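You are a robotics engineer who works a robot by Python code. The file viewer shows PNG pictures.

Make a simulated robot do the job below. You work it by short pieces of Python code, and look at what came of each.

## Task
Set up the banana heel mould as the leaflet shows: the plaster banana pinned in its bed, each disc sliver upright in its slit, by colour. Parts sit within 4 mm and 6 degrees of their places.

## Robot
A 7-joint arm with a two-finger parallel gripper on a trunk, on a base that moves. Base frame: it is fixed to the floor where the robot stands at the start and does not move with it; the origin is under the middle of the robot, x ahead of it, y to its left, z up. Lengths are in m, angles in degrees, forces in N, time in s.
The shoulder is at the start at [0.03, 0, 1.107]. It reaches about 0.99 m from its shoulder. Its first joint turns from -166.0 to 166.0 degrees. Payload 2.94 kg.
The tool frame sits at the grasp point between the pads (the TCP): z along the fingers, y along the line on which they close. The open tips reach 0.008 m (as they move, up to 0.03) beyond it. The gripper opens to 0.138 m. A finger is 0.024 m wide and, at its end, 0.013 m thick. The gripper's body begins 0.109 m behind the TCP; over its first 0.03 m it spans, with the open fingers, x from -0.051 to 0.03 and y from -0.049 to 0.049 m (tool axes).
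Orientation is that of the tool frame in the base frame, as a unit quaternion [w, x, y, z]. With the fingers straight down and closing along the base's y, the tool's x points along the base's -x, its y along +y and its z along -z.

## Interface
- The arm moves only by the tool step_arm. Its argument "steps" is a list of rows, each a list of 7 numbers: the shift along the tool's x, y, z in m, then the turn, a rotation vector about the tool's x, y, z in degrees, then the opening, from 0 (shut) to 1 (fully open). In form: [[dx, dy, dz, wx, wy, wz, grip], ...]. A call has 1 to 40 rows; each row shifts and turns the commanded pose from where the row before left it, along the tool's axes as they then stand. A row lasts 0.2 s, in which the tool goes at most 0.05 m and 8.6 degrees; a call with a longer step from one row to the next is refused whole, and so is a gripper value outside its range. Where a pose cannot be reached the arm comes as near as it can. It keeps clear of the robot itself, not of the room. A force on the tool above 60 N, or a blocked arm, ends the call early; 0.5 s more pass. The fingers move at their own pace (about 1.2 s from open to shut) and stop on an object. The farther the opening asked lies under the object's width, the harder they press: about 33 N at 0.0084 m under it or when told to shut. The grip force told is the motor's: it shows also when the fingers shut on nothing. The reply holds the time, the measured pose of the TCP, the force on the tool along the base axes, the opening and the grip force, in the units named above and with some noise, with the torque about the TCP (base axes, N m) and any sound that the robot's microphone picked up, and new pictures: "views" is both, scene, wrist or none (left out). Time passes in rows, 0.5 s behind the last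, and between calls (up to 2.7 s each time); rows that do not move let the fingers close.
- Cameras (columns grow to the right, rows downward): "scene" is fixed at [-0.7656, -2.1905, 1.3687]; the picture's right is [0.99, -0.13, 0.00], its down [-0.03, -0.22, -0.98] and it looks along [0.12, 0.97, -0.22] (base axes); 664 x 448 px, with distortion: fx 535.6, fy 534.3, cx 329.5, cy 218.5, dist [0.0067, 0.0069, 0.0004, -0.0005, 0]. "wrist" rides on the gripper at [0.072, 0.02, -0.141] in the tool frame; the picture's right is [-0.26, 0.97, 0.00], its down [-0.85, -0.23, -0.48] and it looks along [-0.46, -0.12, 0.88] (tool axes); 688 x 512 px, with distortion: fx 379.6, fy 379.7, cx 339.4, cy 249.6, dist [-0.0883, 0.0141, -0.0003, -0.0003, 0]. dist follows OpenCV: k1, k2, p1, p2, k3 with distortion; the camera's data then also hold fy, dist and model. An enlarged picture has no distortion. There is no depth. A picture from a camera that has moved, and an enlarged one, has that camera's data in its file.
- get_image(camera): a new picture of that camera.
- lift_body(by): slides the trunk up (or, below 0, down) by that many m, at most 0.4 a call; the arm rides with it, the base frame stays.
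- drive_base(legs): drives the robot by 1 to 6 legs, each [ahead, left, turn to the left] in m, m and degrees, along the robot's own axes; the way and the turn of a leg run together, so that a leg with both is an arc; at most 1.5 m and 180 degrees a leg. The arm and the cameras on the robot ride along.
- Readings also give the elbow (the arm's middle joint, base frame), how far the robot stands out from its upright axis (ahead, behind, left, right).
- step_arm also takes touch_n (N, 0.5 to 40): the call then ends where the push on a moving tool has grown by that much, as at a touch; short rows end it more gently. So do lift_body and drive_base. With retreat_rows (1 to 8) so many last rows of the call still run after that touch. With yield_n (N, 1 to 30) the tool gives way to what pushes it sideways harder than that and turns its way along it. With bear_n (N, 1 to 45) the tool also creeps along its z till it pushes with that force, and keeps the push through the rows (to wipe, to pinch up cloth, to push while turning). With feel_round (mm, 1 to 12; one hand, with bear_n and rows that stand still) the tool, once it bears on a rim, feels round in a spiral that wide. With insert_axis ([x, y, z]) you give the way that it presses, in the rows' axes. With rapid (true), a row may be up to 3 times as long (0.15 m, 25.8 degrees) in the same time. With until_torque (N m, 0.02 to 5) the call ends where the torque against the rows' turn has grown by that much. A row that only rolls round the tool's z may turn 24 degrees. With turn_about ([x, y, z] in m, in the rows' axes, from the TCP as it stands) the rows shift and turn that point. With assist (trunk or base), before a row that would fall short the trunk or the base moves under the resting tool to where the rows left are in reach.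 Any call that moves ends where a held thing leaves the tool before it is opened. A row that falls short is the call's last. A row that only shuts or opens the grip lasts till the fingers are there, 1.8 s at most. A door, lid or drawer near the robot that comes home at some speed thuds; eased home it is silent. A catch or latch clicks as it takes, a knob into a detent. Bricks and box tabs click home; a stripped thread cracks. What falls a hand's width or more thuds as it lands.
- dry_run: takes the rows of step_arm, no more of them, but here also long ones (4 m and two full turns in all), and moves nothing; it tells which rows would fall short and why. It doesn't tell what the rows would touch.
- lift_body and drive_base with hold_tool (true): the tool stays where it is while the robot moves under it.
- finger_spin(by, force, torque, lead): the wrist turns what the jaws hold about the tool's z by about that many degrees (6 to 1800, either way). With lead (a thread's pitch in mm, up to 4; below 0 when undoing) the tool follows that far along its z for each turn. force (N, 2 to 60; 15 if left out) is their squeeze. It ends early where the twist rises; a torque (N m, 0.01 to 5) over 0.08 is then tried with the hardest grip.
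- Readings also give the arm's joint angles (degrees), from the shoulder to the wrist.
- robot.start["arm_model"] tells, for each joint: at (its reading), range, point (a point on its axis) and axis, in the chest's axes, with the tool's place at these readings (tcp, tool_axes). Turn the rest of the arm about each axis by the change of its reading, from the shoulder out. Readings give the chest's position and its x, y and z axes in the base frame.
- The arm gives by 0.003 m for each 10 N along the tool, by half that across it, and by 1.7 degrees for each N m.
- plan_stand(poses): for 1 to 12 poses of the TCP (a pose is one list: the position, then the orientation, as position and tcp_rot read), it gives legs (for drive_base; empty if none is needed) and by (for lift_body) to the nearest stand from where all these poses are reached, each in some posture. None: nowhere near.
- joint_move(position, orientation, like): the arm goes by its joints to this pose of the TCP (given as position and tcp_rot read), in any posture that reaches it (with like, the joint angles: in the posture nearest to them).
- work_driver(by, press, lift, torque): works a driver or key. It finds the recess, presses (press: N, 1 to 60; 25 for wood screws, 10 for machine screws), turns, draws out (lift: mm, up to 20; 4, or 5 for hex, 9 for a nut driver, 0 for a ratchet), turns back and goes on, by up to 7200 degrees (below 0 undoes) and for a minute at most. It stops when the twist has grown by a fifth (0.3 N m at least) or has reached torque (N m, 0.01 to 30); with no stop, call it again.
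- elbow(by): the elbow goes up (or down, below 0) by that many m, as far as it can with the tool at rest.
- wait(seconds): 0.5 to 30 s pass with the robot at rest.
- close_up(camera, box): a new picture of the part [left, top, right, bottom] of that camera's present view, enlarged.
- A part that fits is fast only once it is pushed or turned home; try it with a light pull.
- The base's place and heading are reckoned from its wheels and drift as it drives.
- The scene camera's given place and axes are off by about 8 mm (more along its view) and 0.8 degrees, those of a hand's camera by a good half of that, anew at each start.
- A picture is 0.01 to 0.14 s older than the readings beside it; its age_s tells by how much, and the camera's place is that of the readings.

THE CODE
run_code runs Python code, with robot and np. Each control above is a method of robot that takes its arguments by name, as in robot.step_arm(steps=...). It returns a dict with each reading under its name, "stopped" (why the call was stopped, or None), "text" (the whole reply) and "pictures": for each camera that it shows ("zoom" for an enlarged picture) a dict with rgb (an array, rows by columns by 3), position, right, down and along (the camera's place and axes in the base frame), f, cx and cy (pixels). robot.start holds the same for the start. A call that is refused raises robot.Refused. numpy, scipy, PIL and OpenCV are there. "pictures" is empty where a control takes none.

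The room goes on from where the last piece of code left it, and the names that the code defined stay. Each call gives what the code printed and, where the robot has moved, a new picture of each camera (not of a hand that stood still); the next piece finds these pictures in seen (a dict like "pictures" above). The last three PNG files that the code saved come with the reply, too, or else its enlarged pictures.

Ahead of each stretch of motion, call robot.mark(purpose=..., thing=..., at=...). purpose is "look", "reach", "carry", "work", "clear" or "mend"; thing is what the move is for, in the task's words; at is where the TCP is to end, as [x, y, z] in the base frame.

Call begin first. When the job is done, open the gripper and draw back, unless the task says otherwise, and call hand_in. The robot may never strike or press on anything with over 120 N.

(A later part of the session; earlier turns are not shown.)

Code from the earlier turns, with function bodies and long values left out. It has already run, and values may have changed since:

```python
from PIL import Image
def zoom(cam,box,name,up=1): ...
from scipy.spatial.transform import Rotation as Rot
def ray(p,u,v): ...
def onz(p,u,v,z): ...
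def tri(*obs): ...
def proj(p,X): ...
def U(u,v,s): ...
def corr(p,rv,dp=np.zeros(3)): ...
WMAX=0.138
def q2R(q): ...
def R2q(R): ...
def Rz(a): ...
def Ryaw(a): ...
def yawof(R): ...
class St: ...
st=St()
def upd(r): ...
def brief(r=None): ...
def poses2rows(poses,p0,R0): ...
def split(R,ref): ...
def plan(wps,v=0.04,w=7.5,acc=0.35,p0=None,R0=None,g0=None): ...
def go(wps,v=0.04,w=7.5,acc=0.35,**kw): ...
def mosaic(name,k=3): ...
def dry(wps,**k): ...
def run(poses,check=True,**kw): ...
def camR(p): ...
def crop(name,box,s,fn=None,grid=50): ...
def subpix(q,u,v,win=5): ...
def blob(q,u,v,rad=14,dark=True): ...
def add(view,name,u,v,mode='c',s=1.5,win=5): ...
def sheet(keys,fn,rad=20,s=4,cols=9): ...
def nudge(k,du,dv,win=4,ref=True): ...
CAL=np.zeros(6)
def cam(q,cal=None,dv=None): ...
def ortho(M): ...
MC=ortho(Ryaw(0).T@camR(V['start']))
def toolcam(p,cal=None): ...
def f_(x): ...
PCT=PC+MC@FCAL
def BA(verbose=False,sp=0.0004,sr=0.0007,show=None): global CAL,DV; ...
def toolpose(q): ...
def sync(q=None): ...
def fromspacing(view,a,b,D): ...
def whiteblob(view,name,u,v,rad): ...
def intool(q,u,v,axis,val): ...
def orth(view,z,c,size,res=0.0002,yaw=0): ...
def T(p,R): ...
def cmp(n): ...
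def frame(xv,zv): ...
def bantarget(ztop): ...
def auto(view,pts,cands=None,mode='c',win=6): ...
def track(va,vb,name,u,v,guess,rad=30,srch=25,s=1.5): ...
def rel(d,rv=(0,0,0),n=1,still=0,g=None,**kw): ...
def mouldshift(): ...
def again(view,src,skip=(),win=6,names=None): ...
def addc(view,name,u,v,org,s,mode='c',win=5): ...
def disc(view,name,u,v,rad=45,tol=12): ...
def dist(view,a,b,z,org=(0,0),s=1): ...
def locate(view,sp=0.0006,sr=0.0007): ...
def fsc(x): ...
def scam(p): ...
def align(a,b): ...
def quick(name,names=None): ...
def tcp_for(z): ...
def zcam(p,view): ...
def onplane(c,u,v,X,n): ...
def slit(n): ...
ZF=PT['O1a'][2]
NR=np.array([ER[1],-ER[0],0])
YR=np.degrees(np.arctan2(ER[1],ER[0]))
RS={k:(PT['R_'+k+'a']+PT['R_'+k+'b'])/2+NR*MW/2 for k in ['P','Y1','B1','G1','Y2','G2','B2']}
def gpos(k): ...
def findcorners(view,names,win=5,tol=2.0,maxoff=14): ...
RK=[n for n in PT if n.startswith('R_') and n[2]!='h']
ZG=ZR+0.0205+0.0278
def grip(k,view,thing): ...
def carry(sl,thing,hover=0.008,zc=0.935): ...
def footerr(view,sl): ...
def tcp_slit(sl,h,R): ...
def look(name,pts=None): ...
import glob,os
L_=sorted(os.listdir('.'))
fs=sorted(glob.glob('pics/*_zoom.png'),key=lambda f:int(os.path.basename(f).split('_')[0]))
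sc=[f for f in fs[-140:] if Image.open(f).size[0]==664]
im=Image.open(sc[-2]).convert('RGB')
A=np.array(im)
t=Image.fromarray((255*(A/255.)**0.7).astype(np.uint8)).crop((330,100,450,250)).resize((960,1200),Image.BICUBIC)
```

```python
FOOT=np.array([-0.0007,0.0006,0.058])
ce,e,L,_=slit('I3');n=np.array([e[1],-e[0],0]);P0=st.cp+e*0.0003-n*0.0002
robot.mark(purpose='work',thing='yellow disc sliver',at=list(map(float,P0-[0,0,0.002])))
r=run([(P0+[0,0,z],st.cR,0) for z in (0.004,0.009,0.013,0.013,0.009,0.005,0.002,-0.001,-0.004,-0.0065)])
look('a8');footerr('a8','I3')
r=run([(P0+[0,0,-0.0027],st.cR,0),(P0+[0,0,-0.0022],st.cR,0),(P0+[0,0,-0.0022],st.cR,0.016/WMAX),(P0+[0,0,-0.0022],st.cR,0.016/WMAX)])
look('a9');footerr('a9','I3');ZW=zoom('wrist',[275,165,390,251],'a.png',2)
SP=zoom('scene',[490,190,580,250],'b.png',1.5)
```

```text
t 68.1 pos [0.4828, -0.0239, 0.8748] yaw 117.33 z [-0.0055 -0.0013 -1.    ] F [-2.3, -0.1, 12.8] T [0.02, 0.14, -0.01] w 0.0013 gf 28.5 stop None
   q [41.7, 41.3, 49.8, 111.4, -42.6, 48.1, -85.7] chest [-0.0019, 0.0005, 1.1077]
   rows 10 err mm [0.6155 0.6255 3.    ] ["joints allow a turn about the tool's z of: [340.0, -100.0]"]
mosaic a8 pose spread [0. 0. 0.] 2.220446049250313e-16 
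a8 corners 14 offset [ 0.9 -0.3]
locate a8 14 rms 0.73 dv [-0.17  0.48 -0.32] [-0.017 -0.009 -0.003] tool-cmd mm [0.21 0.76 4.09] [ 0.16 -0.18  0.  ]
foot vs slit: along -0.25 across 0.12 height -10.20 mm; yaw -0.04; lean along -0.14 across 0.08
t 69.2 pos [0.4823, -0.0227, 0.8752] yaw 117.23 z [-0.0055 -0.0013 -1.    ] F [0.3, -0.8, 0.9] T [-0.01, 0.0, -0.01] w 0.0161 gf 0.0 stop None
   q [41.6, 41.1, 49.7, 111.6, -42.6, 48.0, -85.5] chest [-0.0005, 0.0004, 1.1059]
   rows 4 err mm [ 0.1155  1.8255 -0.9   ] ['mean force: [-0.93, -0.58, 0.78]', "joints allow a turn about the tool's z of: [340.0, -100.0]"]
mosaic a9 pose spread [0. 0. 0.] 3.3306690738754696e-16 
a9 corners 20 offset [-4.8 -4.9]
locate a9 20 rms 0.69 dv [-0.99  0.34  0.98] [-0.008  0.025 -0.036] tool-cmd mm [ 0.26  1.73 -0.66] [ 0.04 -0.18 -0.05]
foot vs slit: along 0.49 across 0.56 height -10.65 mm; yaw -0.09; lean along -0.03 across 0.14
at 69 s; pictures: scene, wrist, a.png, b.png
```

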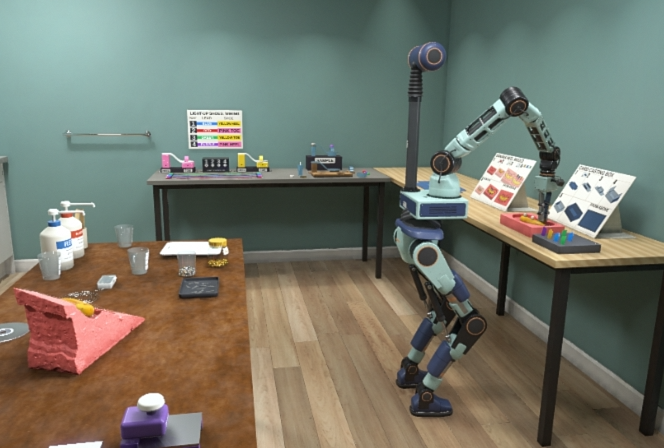

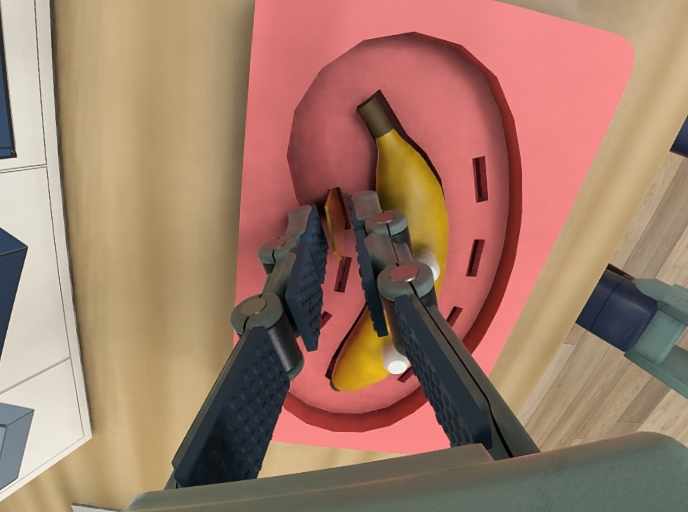

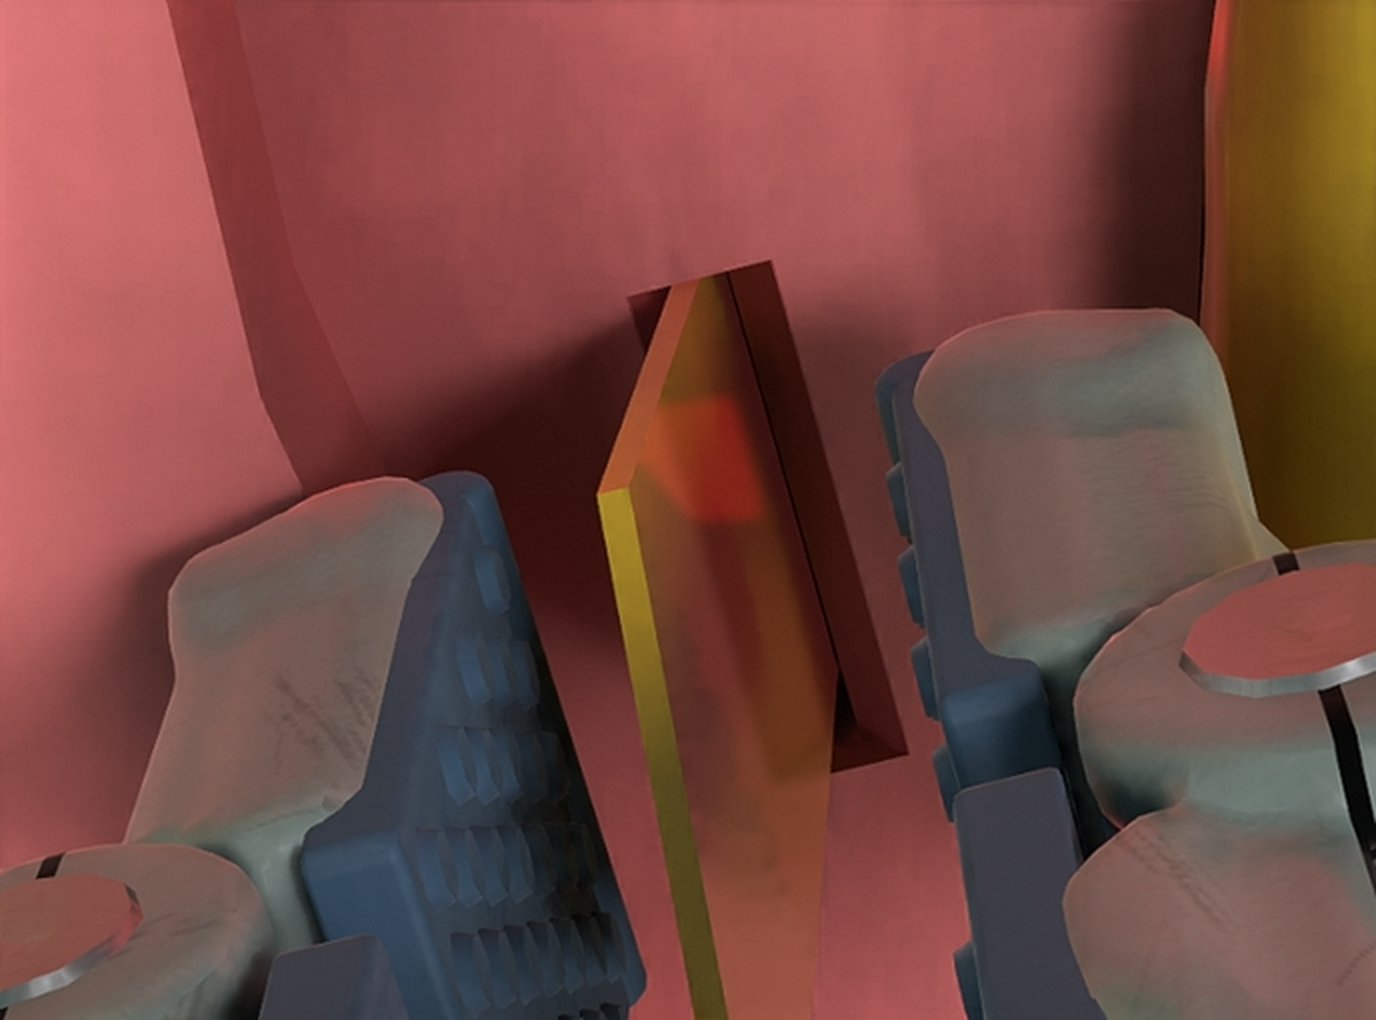

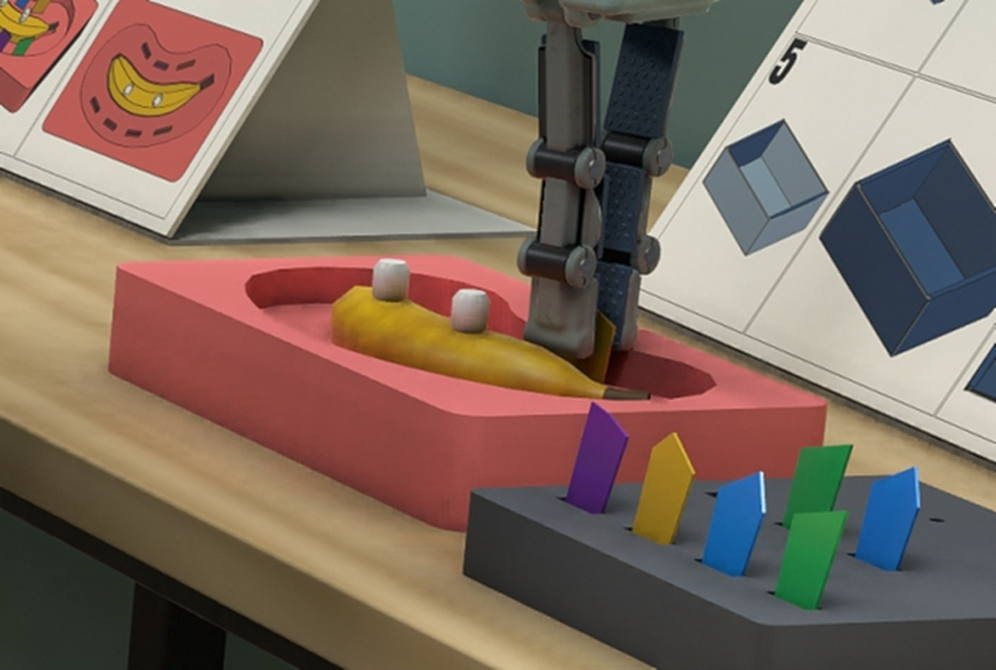

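```python
c=zcam(ZW,'a9');ce,e,L,_=slit('I3');n=np.array([e[1],-e[0],0]);F=np.stack([e,n,[0,0,1]],1)
def loc(u,v,h): return ((onz(c,*U(u,v,2),ZF+h)-ce)@F*1000).round(2)
print('shoulder',loc(612,491,0.0268),'mouth',loc(626,297,0),loc(771,260,0),loc(908,754,0),'edge at mouth',loc(684,283,0),'narrow edge',loc(727,272,-0.0037),loc(858,731,-0.0037))
ZW2=zoom('wrist',[280,190,395,276],'a.png',2)
```

```text
shoulder [-13.77   2.73  26.83] mouth [-12.16   3.23   0.03] [-12.13  -3.27   0.03] [12.22 -3.22  0.03] edge at mouth [-12.12   0.63   0.03] narrow edge [-10.88  -0.96  -3.67] [12.17 -0.97 -3.67]
at 69 s; pictures: a.png
```

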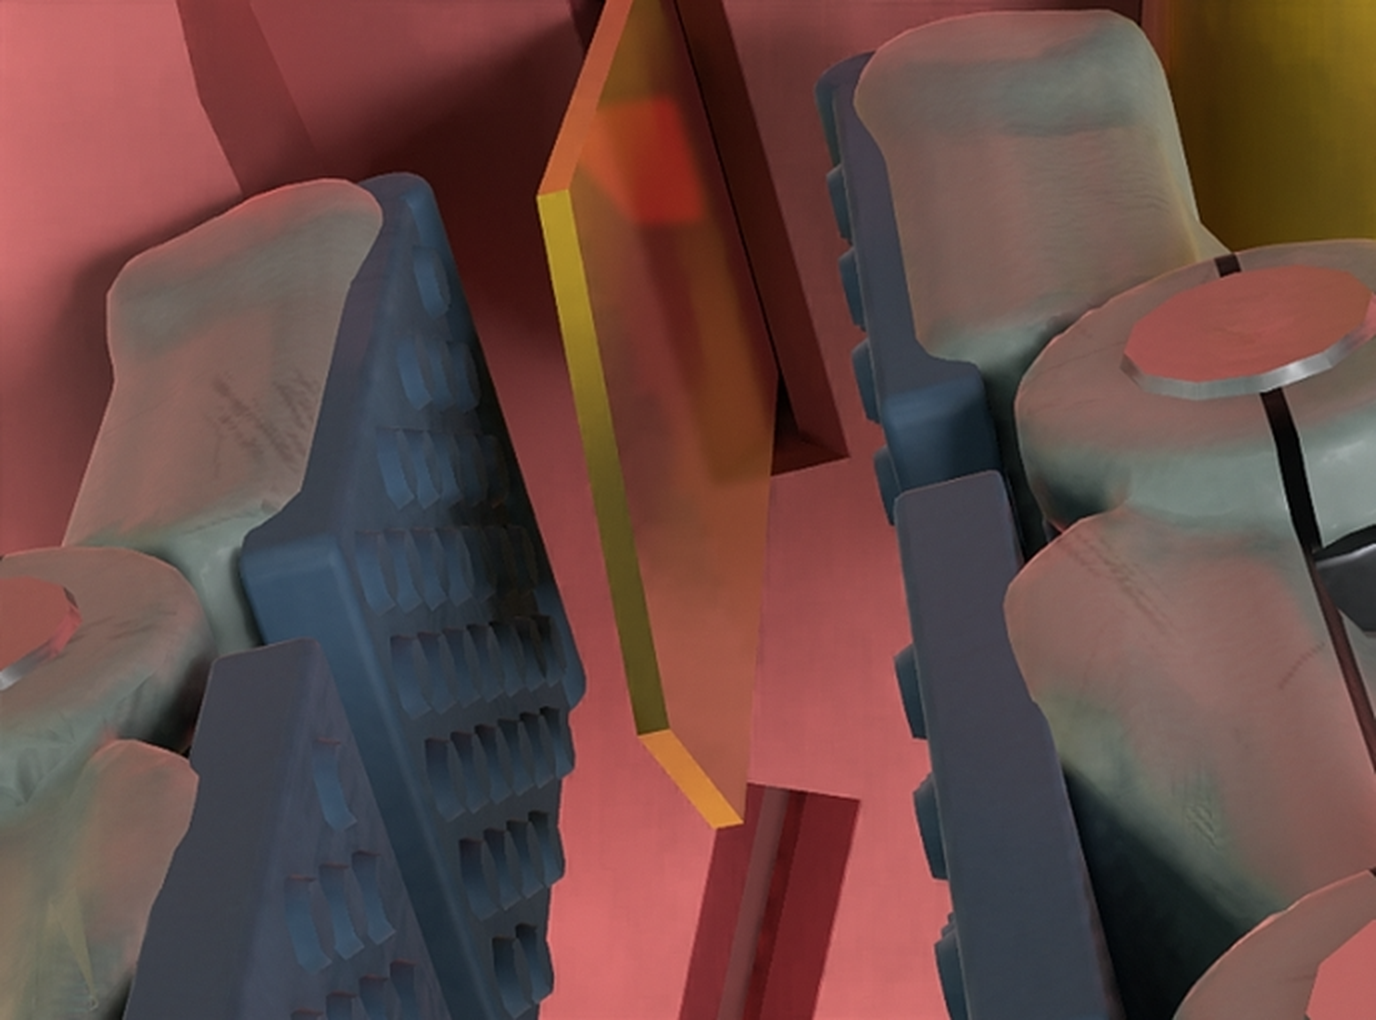

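```python
c=zcam(ZW2,'a9');print(loc(553,193,0.0268),loc(653,733,0.0377),loc(729,826,0.030))
def gpos(k): return np.array([RS[k][0],RS[k][1],ZG])+NR*0.0006
def fetch(k,tag,thing,prev):
    P0=st.cp.copy();y0=yawof(st.cR);G=gpos(k)
    robot.mark(purpose='reach',thing=thing,at=list(map(float,G)))
    mid=(P0+G)/2;mid[2]=0.925
    ps=plan([(P0+[0,0,0.03],y0,0.017),(mid,(y0+YR)/2,0.024),(G+[0,0,0.037],YR,0.028),(G+[0,0,0.023],YR,0.028)],acc=0.25)
    run(ps+[ps[-1]])
    look(tag+'1',RK)
    r=grip(k,tag+'1',thing)
    look(tag+'2',RK)
    p2,R2=toolpose(tag+'2');S=R2.T@(RS[k]-p2);print('slot centre in tool',S)
    crop(tag+'2',(800,350,1500,950),1.5,'c.png')
    assert 0.0005<r['width']<0.003
    return S
S=fetch('B2','b','blue disc sliver','yellow disc sliver')
SP=zoom('scene',[500,190,600,257],'b.png',1.5)
```

```text
[-13.76   2.7   26.83] [ 3.91  3.6  37.73] [12.81  2.94 30.03]
t 72.0 pos [0.4433, -0.2977, 0.8996] yaw 92.68 z [ 0.0013  0.0043 -1.    ] F [0.0, 0.6, -0.2] T [-0.01, 0.01, -0.01] w 0.0266 gf 0.1 stop None
   q [68.5, 42.9, 45.4, 98.8, -36.3, 54.3, -101.1] chest [-0.0003, 0.0004, 1.1061]
   rows 13 err mm [-1.1229  0.1225 -1.748 ] ["joints allow a turn about the tool's z of: [340.0, -90.0]"]
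mosaic b1 pose spread [0. 0. 0.] 4.440892098500626e-16 
b1 corners 10 offset [6.5 2. ]
locate b1 10 rms 0.48 dv [ 0.88  0.01 -1.22] [-0.007 -0.001 -0.016] tool-cmd mm [-1.11 -0.07 -1.38] [ 0.33 -0.01  0.21]
sync: pose [ 0.4433 -0.2979  0.9   ] yaw 92.65 z [ 0.0002  0.0058 -1.    ] off cmd mm [-1.11 -0.07 -1.38] off reading [ 0.01 -0.19  0.37]
t 74.2 pos [0.4436, -0.2982, 0.8767] yaw 92.11 z [ 0.0001 -0.0028 -1.    ] F [-1.1, 0.0, 0.5] T [-0.01, 0.01, 0.04] w 0.0016 gf 28.5 stop None
   q [66.7, 44.8, 43.2, 99.2, -38.2, 51.8, -99.1] chest [-0.0005, 0.0004, 1.1061]
   rows 6 err mm [-0.8229 -0.3775 -1.648 ] ['mean force: [-0.52, -0.4, 0.05]', "joints allow a turn about the tool's z of: [340.0, -90.0]"]
mosaic b2 pose spread [0. 0. 0.] 3.3306690738754696e-16 
b2 corners 8 offset [2.  3.9]
locate b2 8 rms 0.55 dv [ 0.35 -0.84  0.26] [-0.005 -0.004  0.012] tool-cmd mm [ 0.61 -0.33 -1.13] [-0.22  0.07 -0.31]
slot centre in tool [-0.0005  0.0011  0.0471]
at 74 s; pictures: scene, wrist, c.png, b.png
```

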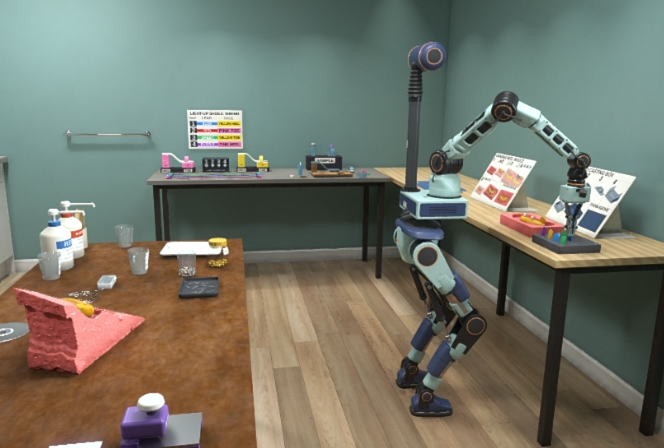

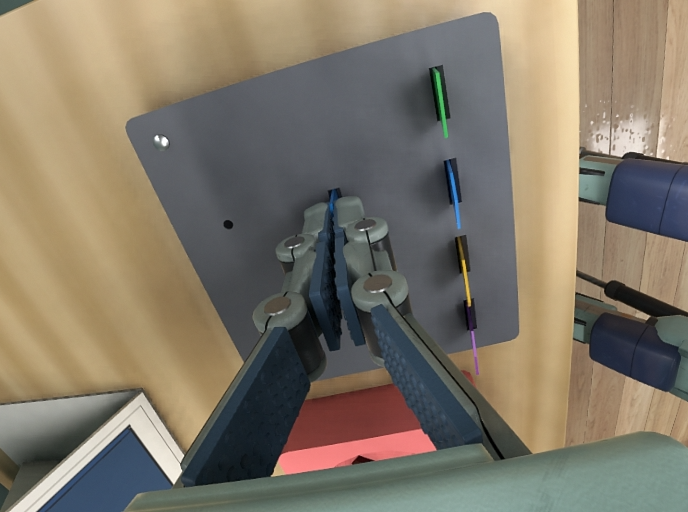

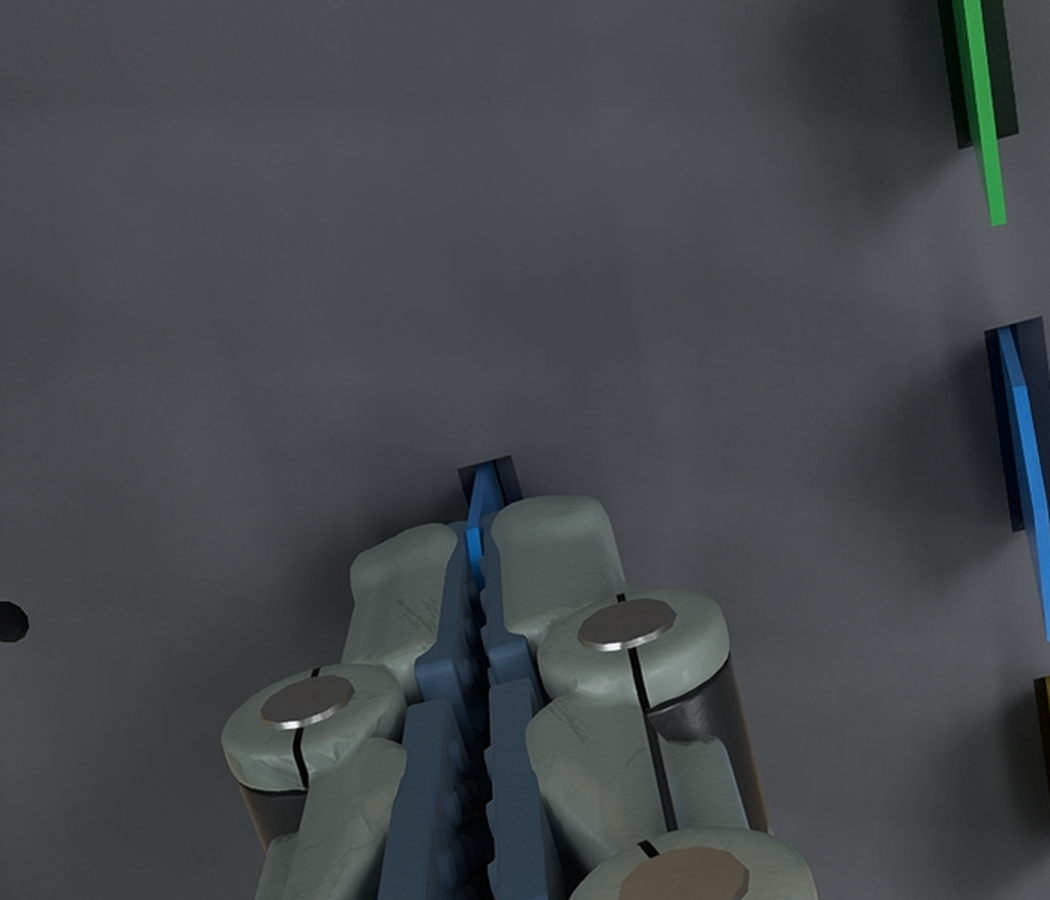

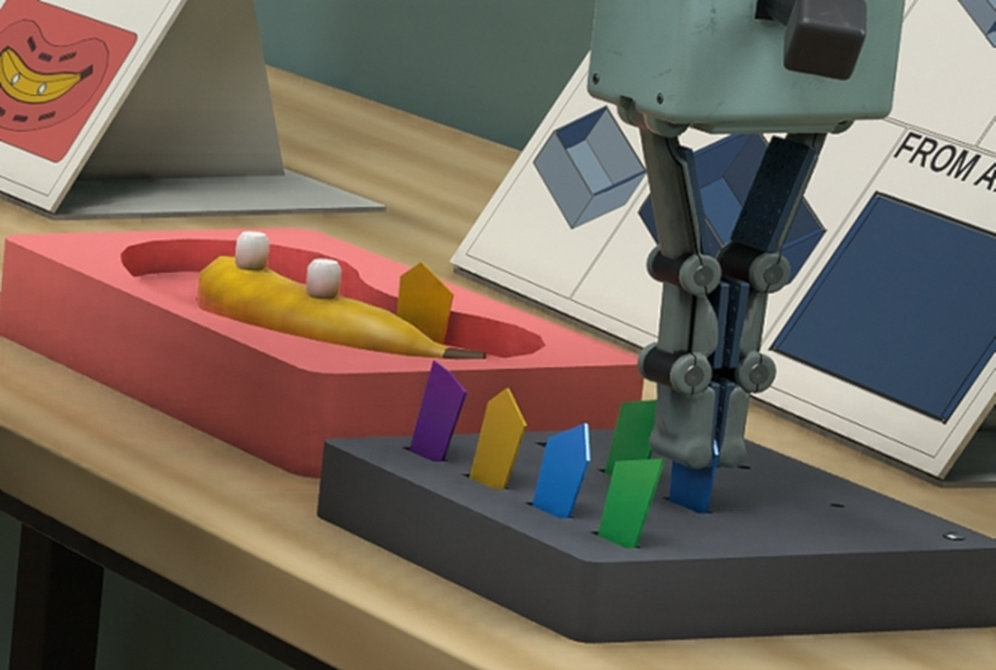

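```python
def hover(tag,sl,thing,S):
    global FOOT,ZW
    FOOT=np.array([S[0]-0.0001,0.0006,S[2]+0.0098])
    carry(sl,thing,hover=0.007,zc=0.94)
    look(tag+'3');footerr(tag+'3',sl);ZW=zoom('wrist',[275,135,390,221],'a.png',2)
    c=dict(ZW);M=MC@Rot.from_rotvec(CAL[3:]).as_matrix();c['position']=PCT;c['right'],c['down'],c['along']=M.T
    print('foot corner expected at',(proj(c,FOOT+[0.0109,0,-0.0018])[0]+0.5)*2-0.5)
hover('b','I2','blue disc sliver',S)
```

```text
t 77.8 pos [0.4726, 0.0171, 0.8919] yaw 92.11 z [ 0.0001 -0.0028 -1.    ] F [0.3, 0.0, -0.2] T [0.03, 0.0, -0.01] w 0.0016 gf 28.7 stop None
   q [35.1, 35.7, 46.8, 113.4, -36.2, 46.5, -59.6] chest [-0.0004, 0.0004, 1.1058]
   rows 16 err mm [ 1.7402  1.3108 -1.2215] ["joints allow a turn about the tool's z of: [310.0, -130.0]"]
mosaic b3 pose spread [0. 0. 0.] 4.440892098500626e-16 
b3 corners 20 offset [-1.8  2.8]
locate b3 20 rms 0.29 dv [-0.24 -0.47  0.09] [-0.007  0.002  0.039] tool-cmd mm [ 1.96  0.96 -0.41] [-0.2  -0.07 -0.43]
foot vs slit: along 1.30 across 1.46 height 7.69 mm; yaw -0.43; lean along 0.20 across -0.06
foot corner expected at [697.7065 614.356 ]
at 78 s; pictures: scene, wrist, a.png
```

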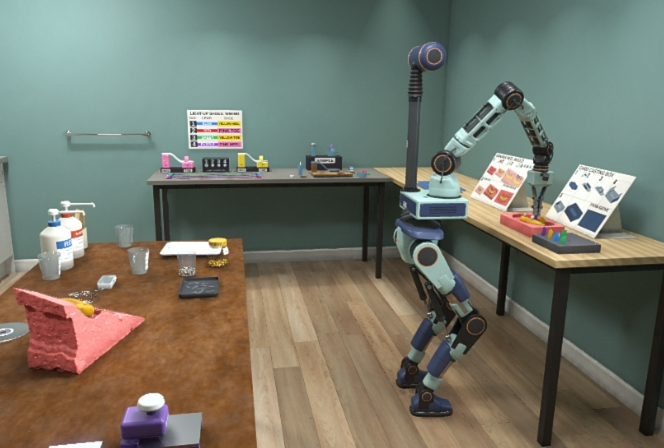

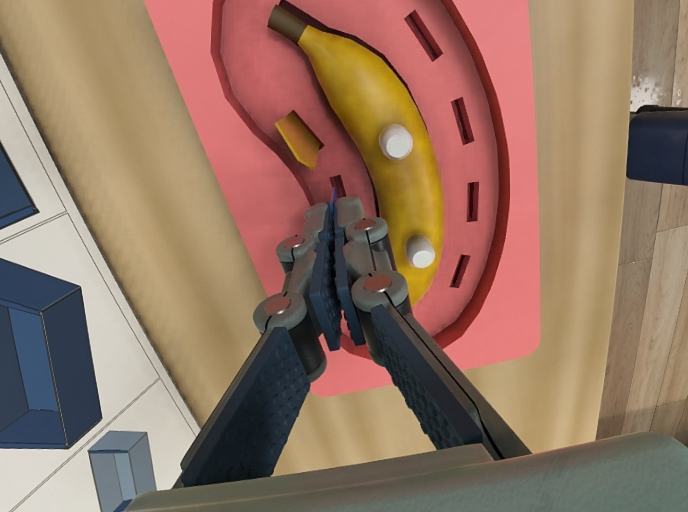

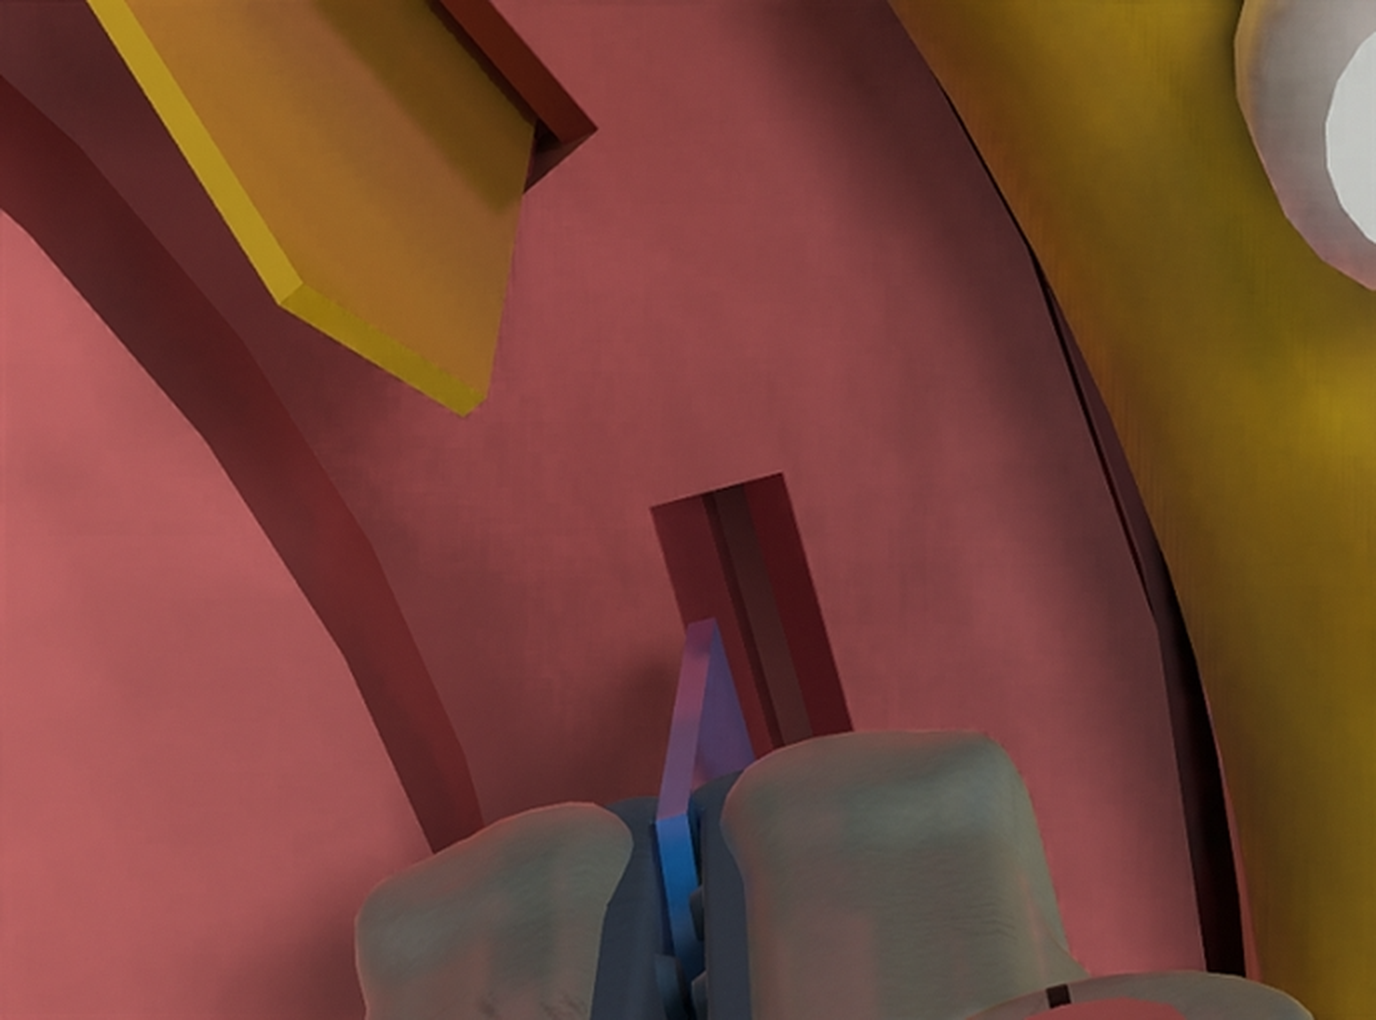

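```python
def insert(tag,sl,thing,uv=None):
    global FOOT,ZW2
    if uv is not None:
        X=intool(ZW,*U(*uv,2),2,FOOT[2]-0.0018);FOOT=np.array([X[0]-0.0109,X[1],FOOT[2]])
    h0=footerr(tag+'3',sl)[2];sync(tag+'3');ce,e,L,_=slit(sl)
    dy=np.degrees(np.arctan2(e[1],e[0]))-yawof(st.cR);R=Rz(dy*0.6)@st.cR
    robot.mark(purpose='work',thing=thing,at=list(map(float,tcp_slit(sl,-0.010,R))))
    r=run([(tcp_slit(sl,h,R),R,0) for h in (h0-0.0025,0.002,-0.001,-0.004,-0.007,-0.009,-0.011,-0.013)],touch_n=5)
    look(tag+'4');d=footerr(tag+'4',sl)
    if d[2]>-0.0092:
        print('NOT AT THE BOTTOM');zoom('wrist',[275,135,390,221],'a.png',2);return False
    release(tag,sl,thing);return True
def release(tag,sl,thing):
    global ZW2
    p,R=toolpose(tag+'4')
    if st.r['stopped']: sync(tag+'4')
    P=st.cp.copy();P[2]=p[2]
    robot.mark(purpose='clear',thing=thing,at=list(map(float,P+[0,0,0.03])))
    run([(P,st.cR,0),(P,st.cR,0.016/WMAX)] if not st.r['stopped'] else [(P,st.cR,0.016/WMAX)])
    look(tag+'5');ZW2=zoom('wrist',[275,180,400,273],'a.png',2);ZZ[sl]=zcam(ZW2,tag+'5');sync(tag+'5')
ZZ={}
def lean(sl,pts,c=None):
    c=c or ZZ[sl];ce,e,L,_=slit(sl);n=np.array([e[1],-e[0],0]);F=np.stack([e,n,[0,0,1]],1)
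    for u,v,h in pts:
        X=(onz(c,*U(u,v,2),ZF+h/1000)-ce)@F*1000
        print(sl,X.round(2),'lean %.1f deg'%np.degrees(np.arctan((X[1]-np.sign(X[1])*min(0.3,abs(X[1])*0.1))/(h+3.7))))
insert('b','I2','blue disc sliver',(702,621))
```

```text
foot vs slit: along 1.66 across 1.36 height 7.69 mm; yaw -0.43; lean along 0.20 across -0.06
sync: pose [0.4728 0.0168 0.8927] yaw 92.11 z [ 0.0012 -0.0035 -1.    ] off cmd mm [ 1.96  0.96 -0.41] off reading [ 0.22 -0.35  0.81]
t 80.0 pos [0.4727, 0.0137, 0.8744] yaw 92.59 z [-0.0042 -0.0015 -1.    ] F [-1.4, 2.5, 1.1] T [0.08, 0.06, -0.02] w 0.0016 gf 28.8 stop stopped in row 8: the force on the tool changed by as much as was asked; the commanded pose now lies on the row's line, as far along as the tool got
   q [34.2, 37.6, 45.1, 113.7, -37.8, 44.7, -59.3] chest [-0.0006, 0.0006, 1.1058]
   rows 8 err mm [ 1.1638 -1.3391  2.3753] ["joints allow a turn about the tool's z of: [310.0, -130.0]", "stopped in row 8: the force on the tool changed by as much as was asked; the commanded pose now lies on the row's line, as far along as the tool got"]
mosaic b4 pose spread [0. 0. 0.] 4.440892098500626e-16 
b4 corners 20 offset [0.  1.9]
locate b4 20 rms 0.37 dv [-0.2  -0.08 -0.14] [-0.032  0.001 -0.043] tool-cmd mm [-0.32  0.49  1.03] [ 0.13 -0.09  0.02]
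foot vs slit: along -0.63 across 0.59 height -9.59 mm; yaw 0.08; lean along -0.05 across 0.15
sync: pose [0.4724 0.0142 0.8754] yaw 92.62 z [-0.0027  0.0007 -1.    ] off cmd mm [-0.32  0.49  1.03] off reading [-0.32  0.49  1.03]
t 80.6 pos [0.4739, 0.0116, 0.8748] yaw 92.59 z [ 0.0014 -0.0014 -1.    ] F [0.3, -1.0, 0.6] T [0.03, -0.01, -0.01] w 0.0161 gf 0.1 stop None
   q [34.3, 37.3, 45.0, 114.1, -38.1, 44.1, -59.2] chest [-0.0004, 0.0004, 1.1058]
   rows 1 err mm [ 1.5249 -2.594  -0.63  ] ['mean force: [-0.55, 0.79, 0.55]', "joints allow a turn about the tool's z of: [310.0, -130.0]"]
mosaic b5 pose spread [0. 0. 0.] 4.440892098500626e-16 
b5 corners 23 offset [0.5 3.3]
locate b5 23 rms 0.34 dv [-0.26 -0.23 -0.85] [-0.024  0.012 -0.074] tool-cmd mm [ 0.64 -1.34 -0.06] [-0.08 -0.52 -0.01]
sync: pose [0.473  0.0129 0.8754] yaw 92.61 z [ 0.0064 -0.0007 -1.    ] off cmd mm [ 0.64 -1.34 -0.06] off reading [-0.89  1.25  0.57]
at 81 s; pictures: scene, wrist, a.png
```

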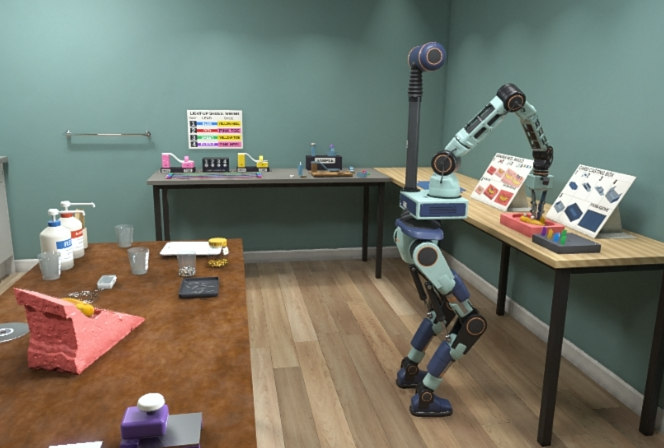

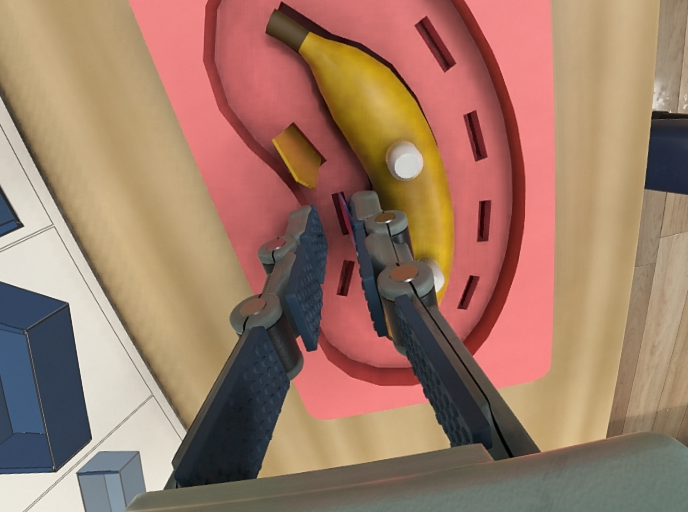

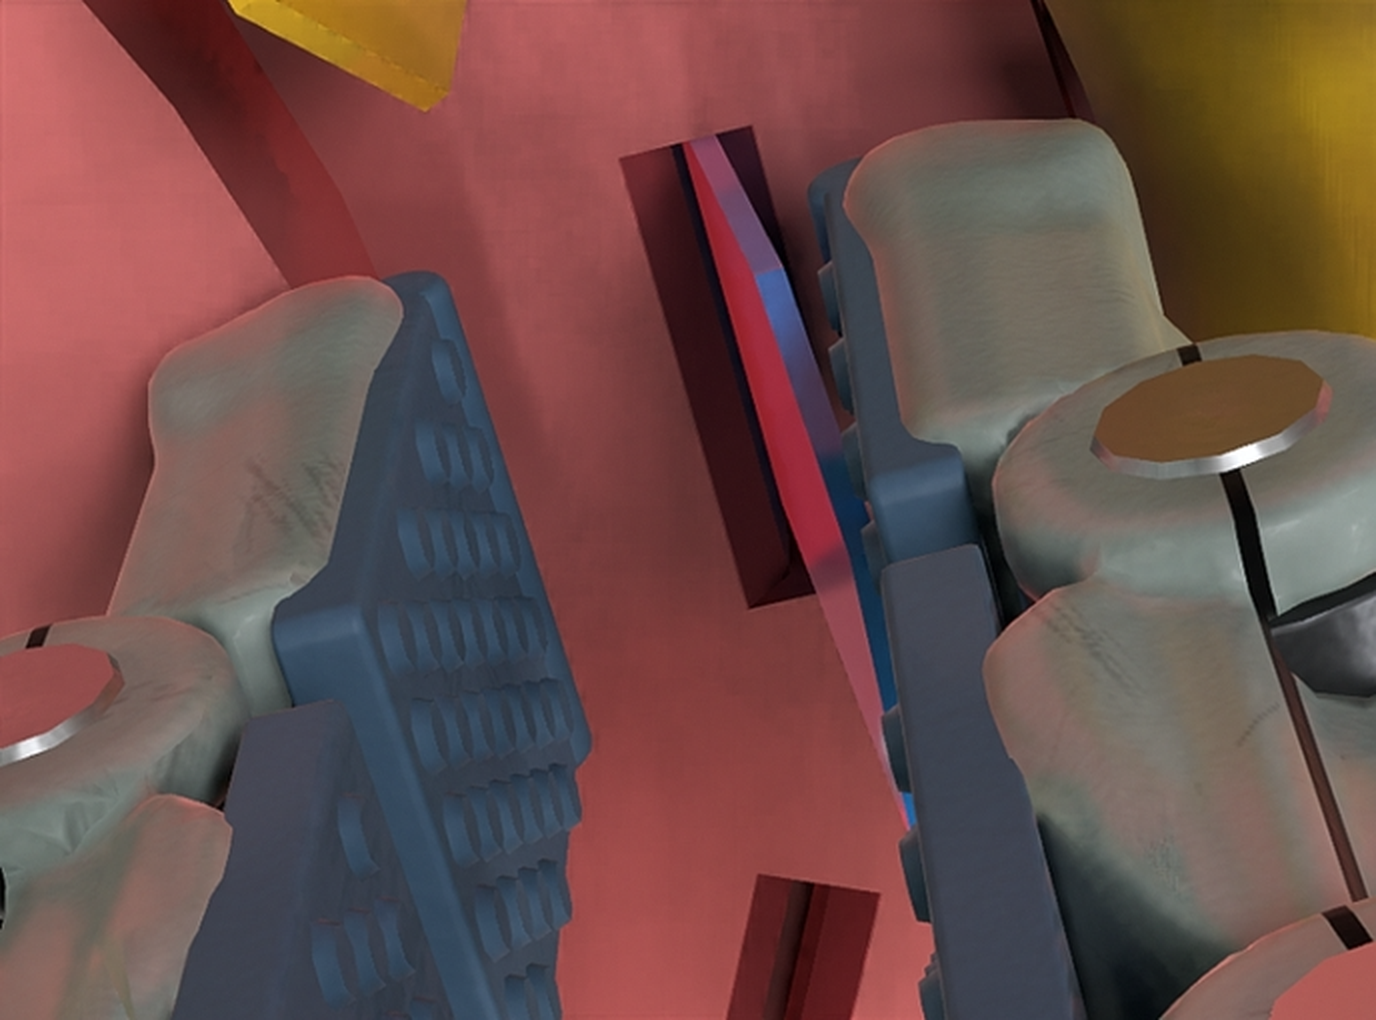

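```python
lean('I2',[(767,270,24.3),(703,137,0),(619,158,0),(751,125,0),(749,608,0),(684,143,-3.7),(672,146,-3.7)])
SP=zoom('scene',[490,190,580,250],'b.png',2);mouldshift()
```

```text
I2 [-14.28  -4.39  24.33] lean -8.3 deg
I2 [-12.15  -1.     0.03] lean -13.7 deg
I2 [-12.16   3.08   0.03] lean 36.9 deg
I2 [-12.15  -3.33   0.03] lean -39.3 deg
I2 [12.18  3.1   0.03] lean 37.2 deg
code58:27: RuntimeWarning: divide by zero encountered in scalar divide
  print(sl,X.round(2),'lean %.1f deg'%np.degrees(np.arctan((X[1]-np.sign(X[1])*min(0.3,abs(X[1])*0.1))/(h+3.7))))
I2 [-10.82   0.3   -3.67] lean 90.0 deg
I2 [-10.82   0.9   -3.67] lean 90.0 deg
mould shift px (0.65 mm each) [ 0.0102 -0.1003] 0.9975679116548717
at 81 s; pictures: b.png
```

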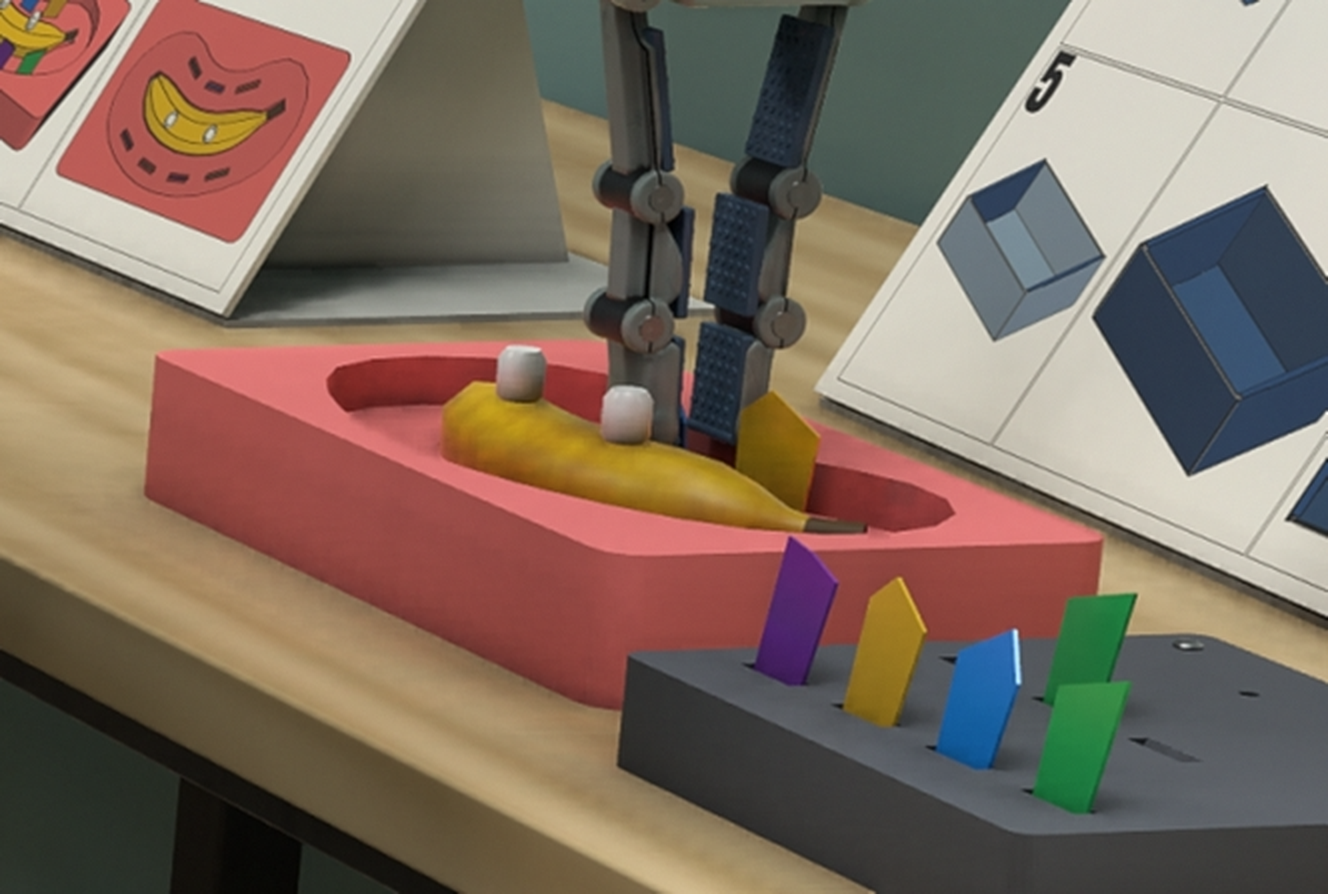

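```python
lean('I3',[(290,292,37.7),(476,407,30.0)],zcam(ZW,'b3'))
ZY=zoom('wrist',[245,110,360,196],'a.png',2)
crop('b1',(900,450,1650,1250),1.6,'b.png')
```

```text
I3 [ 3.72  2.99 37.73] lean 3.7 deg
I3 [12.83  2.42 30.03] lean 3.7 deg
at 81 s; pictures: a.png, b.png
```

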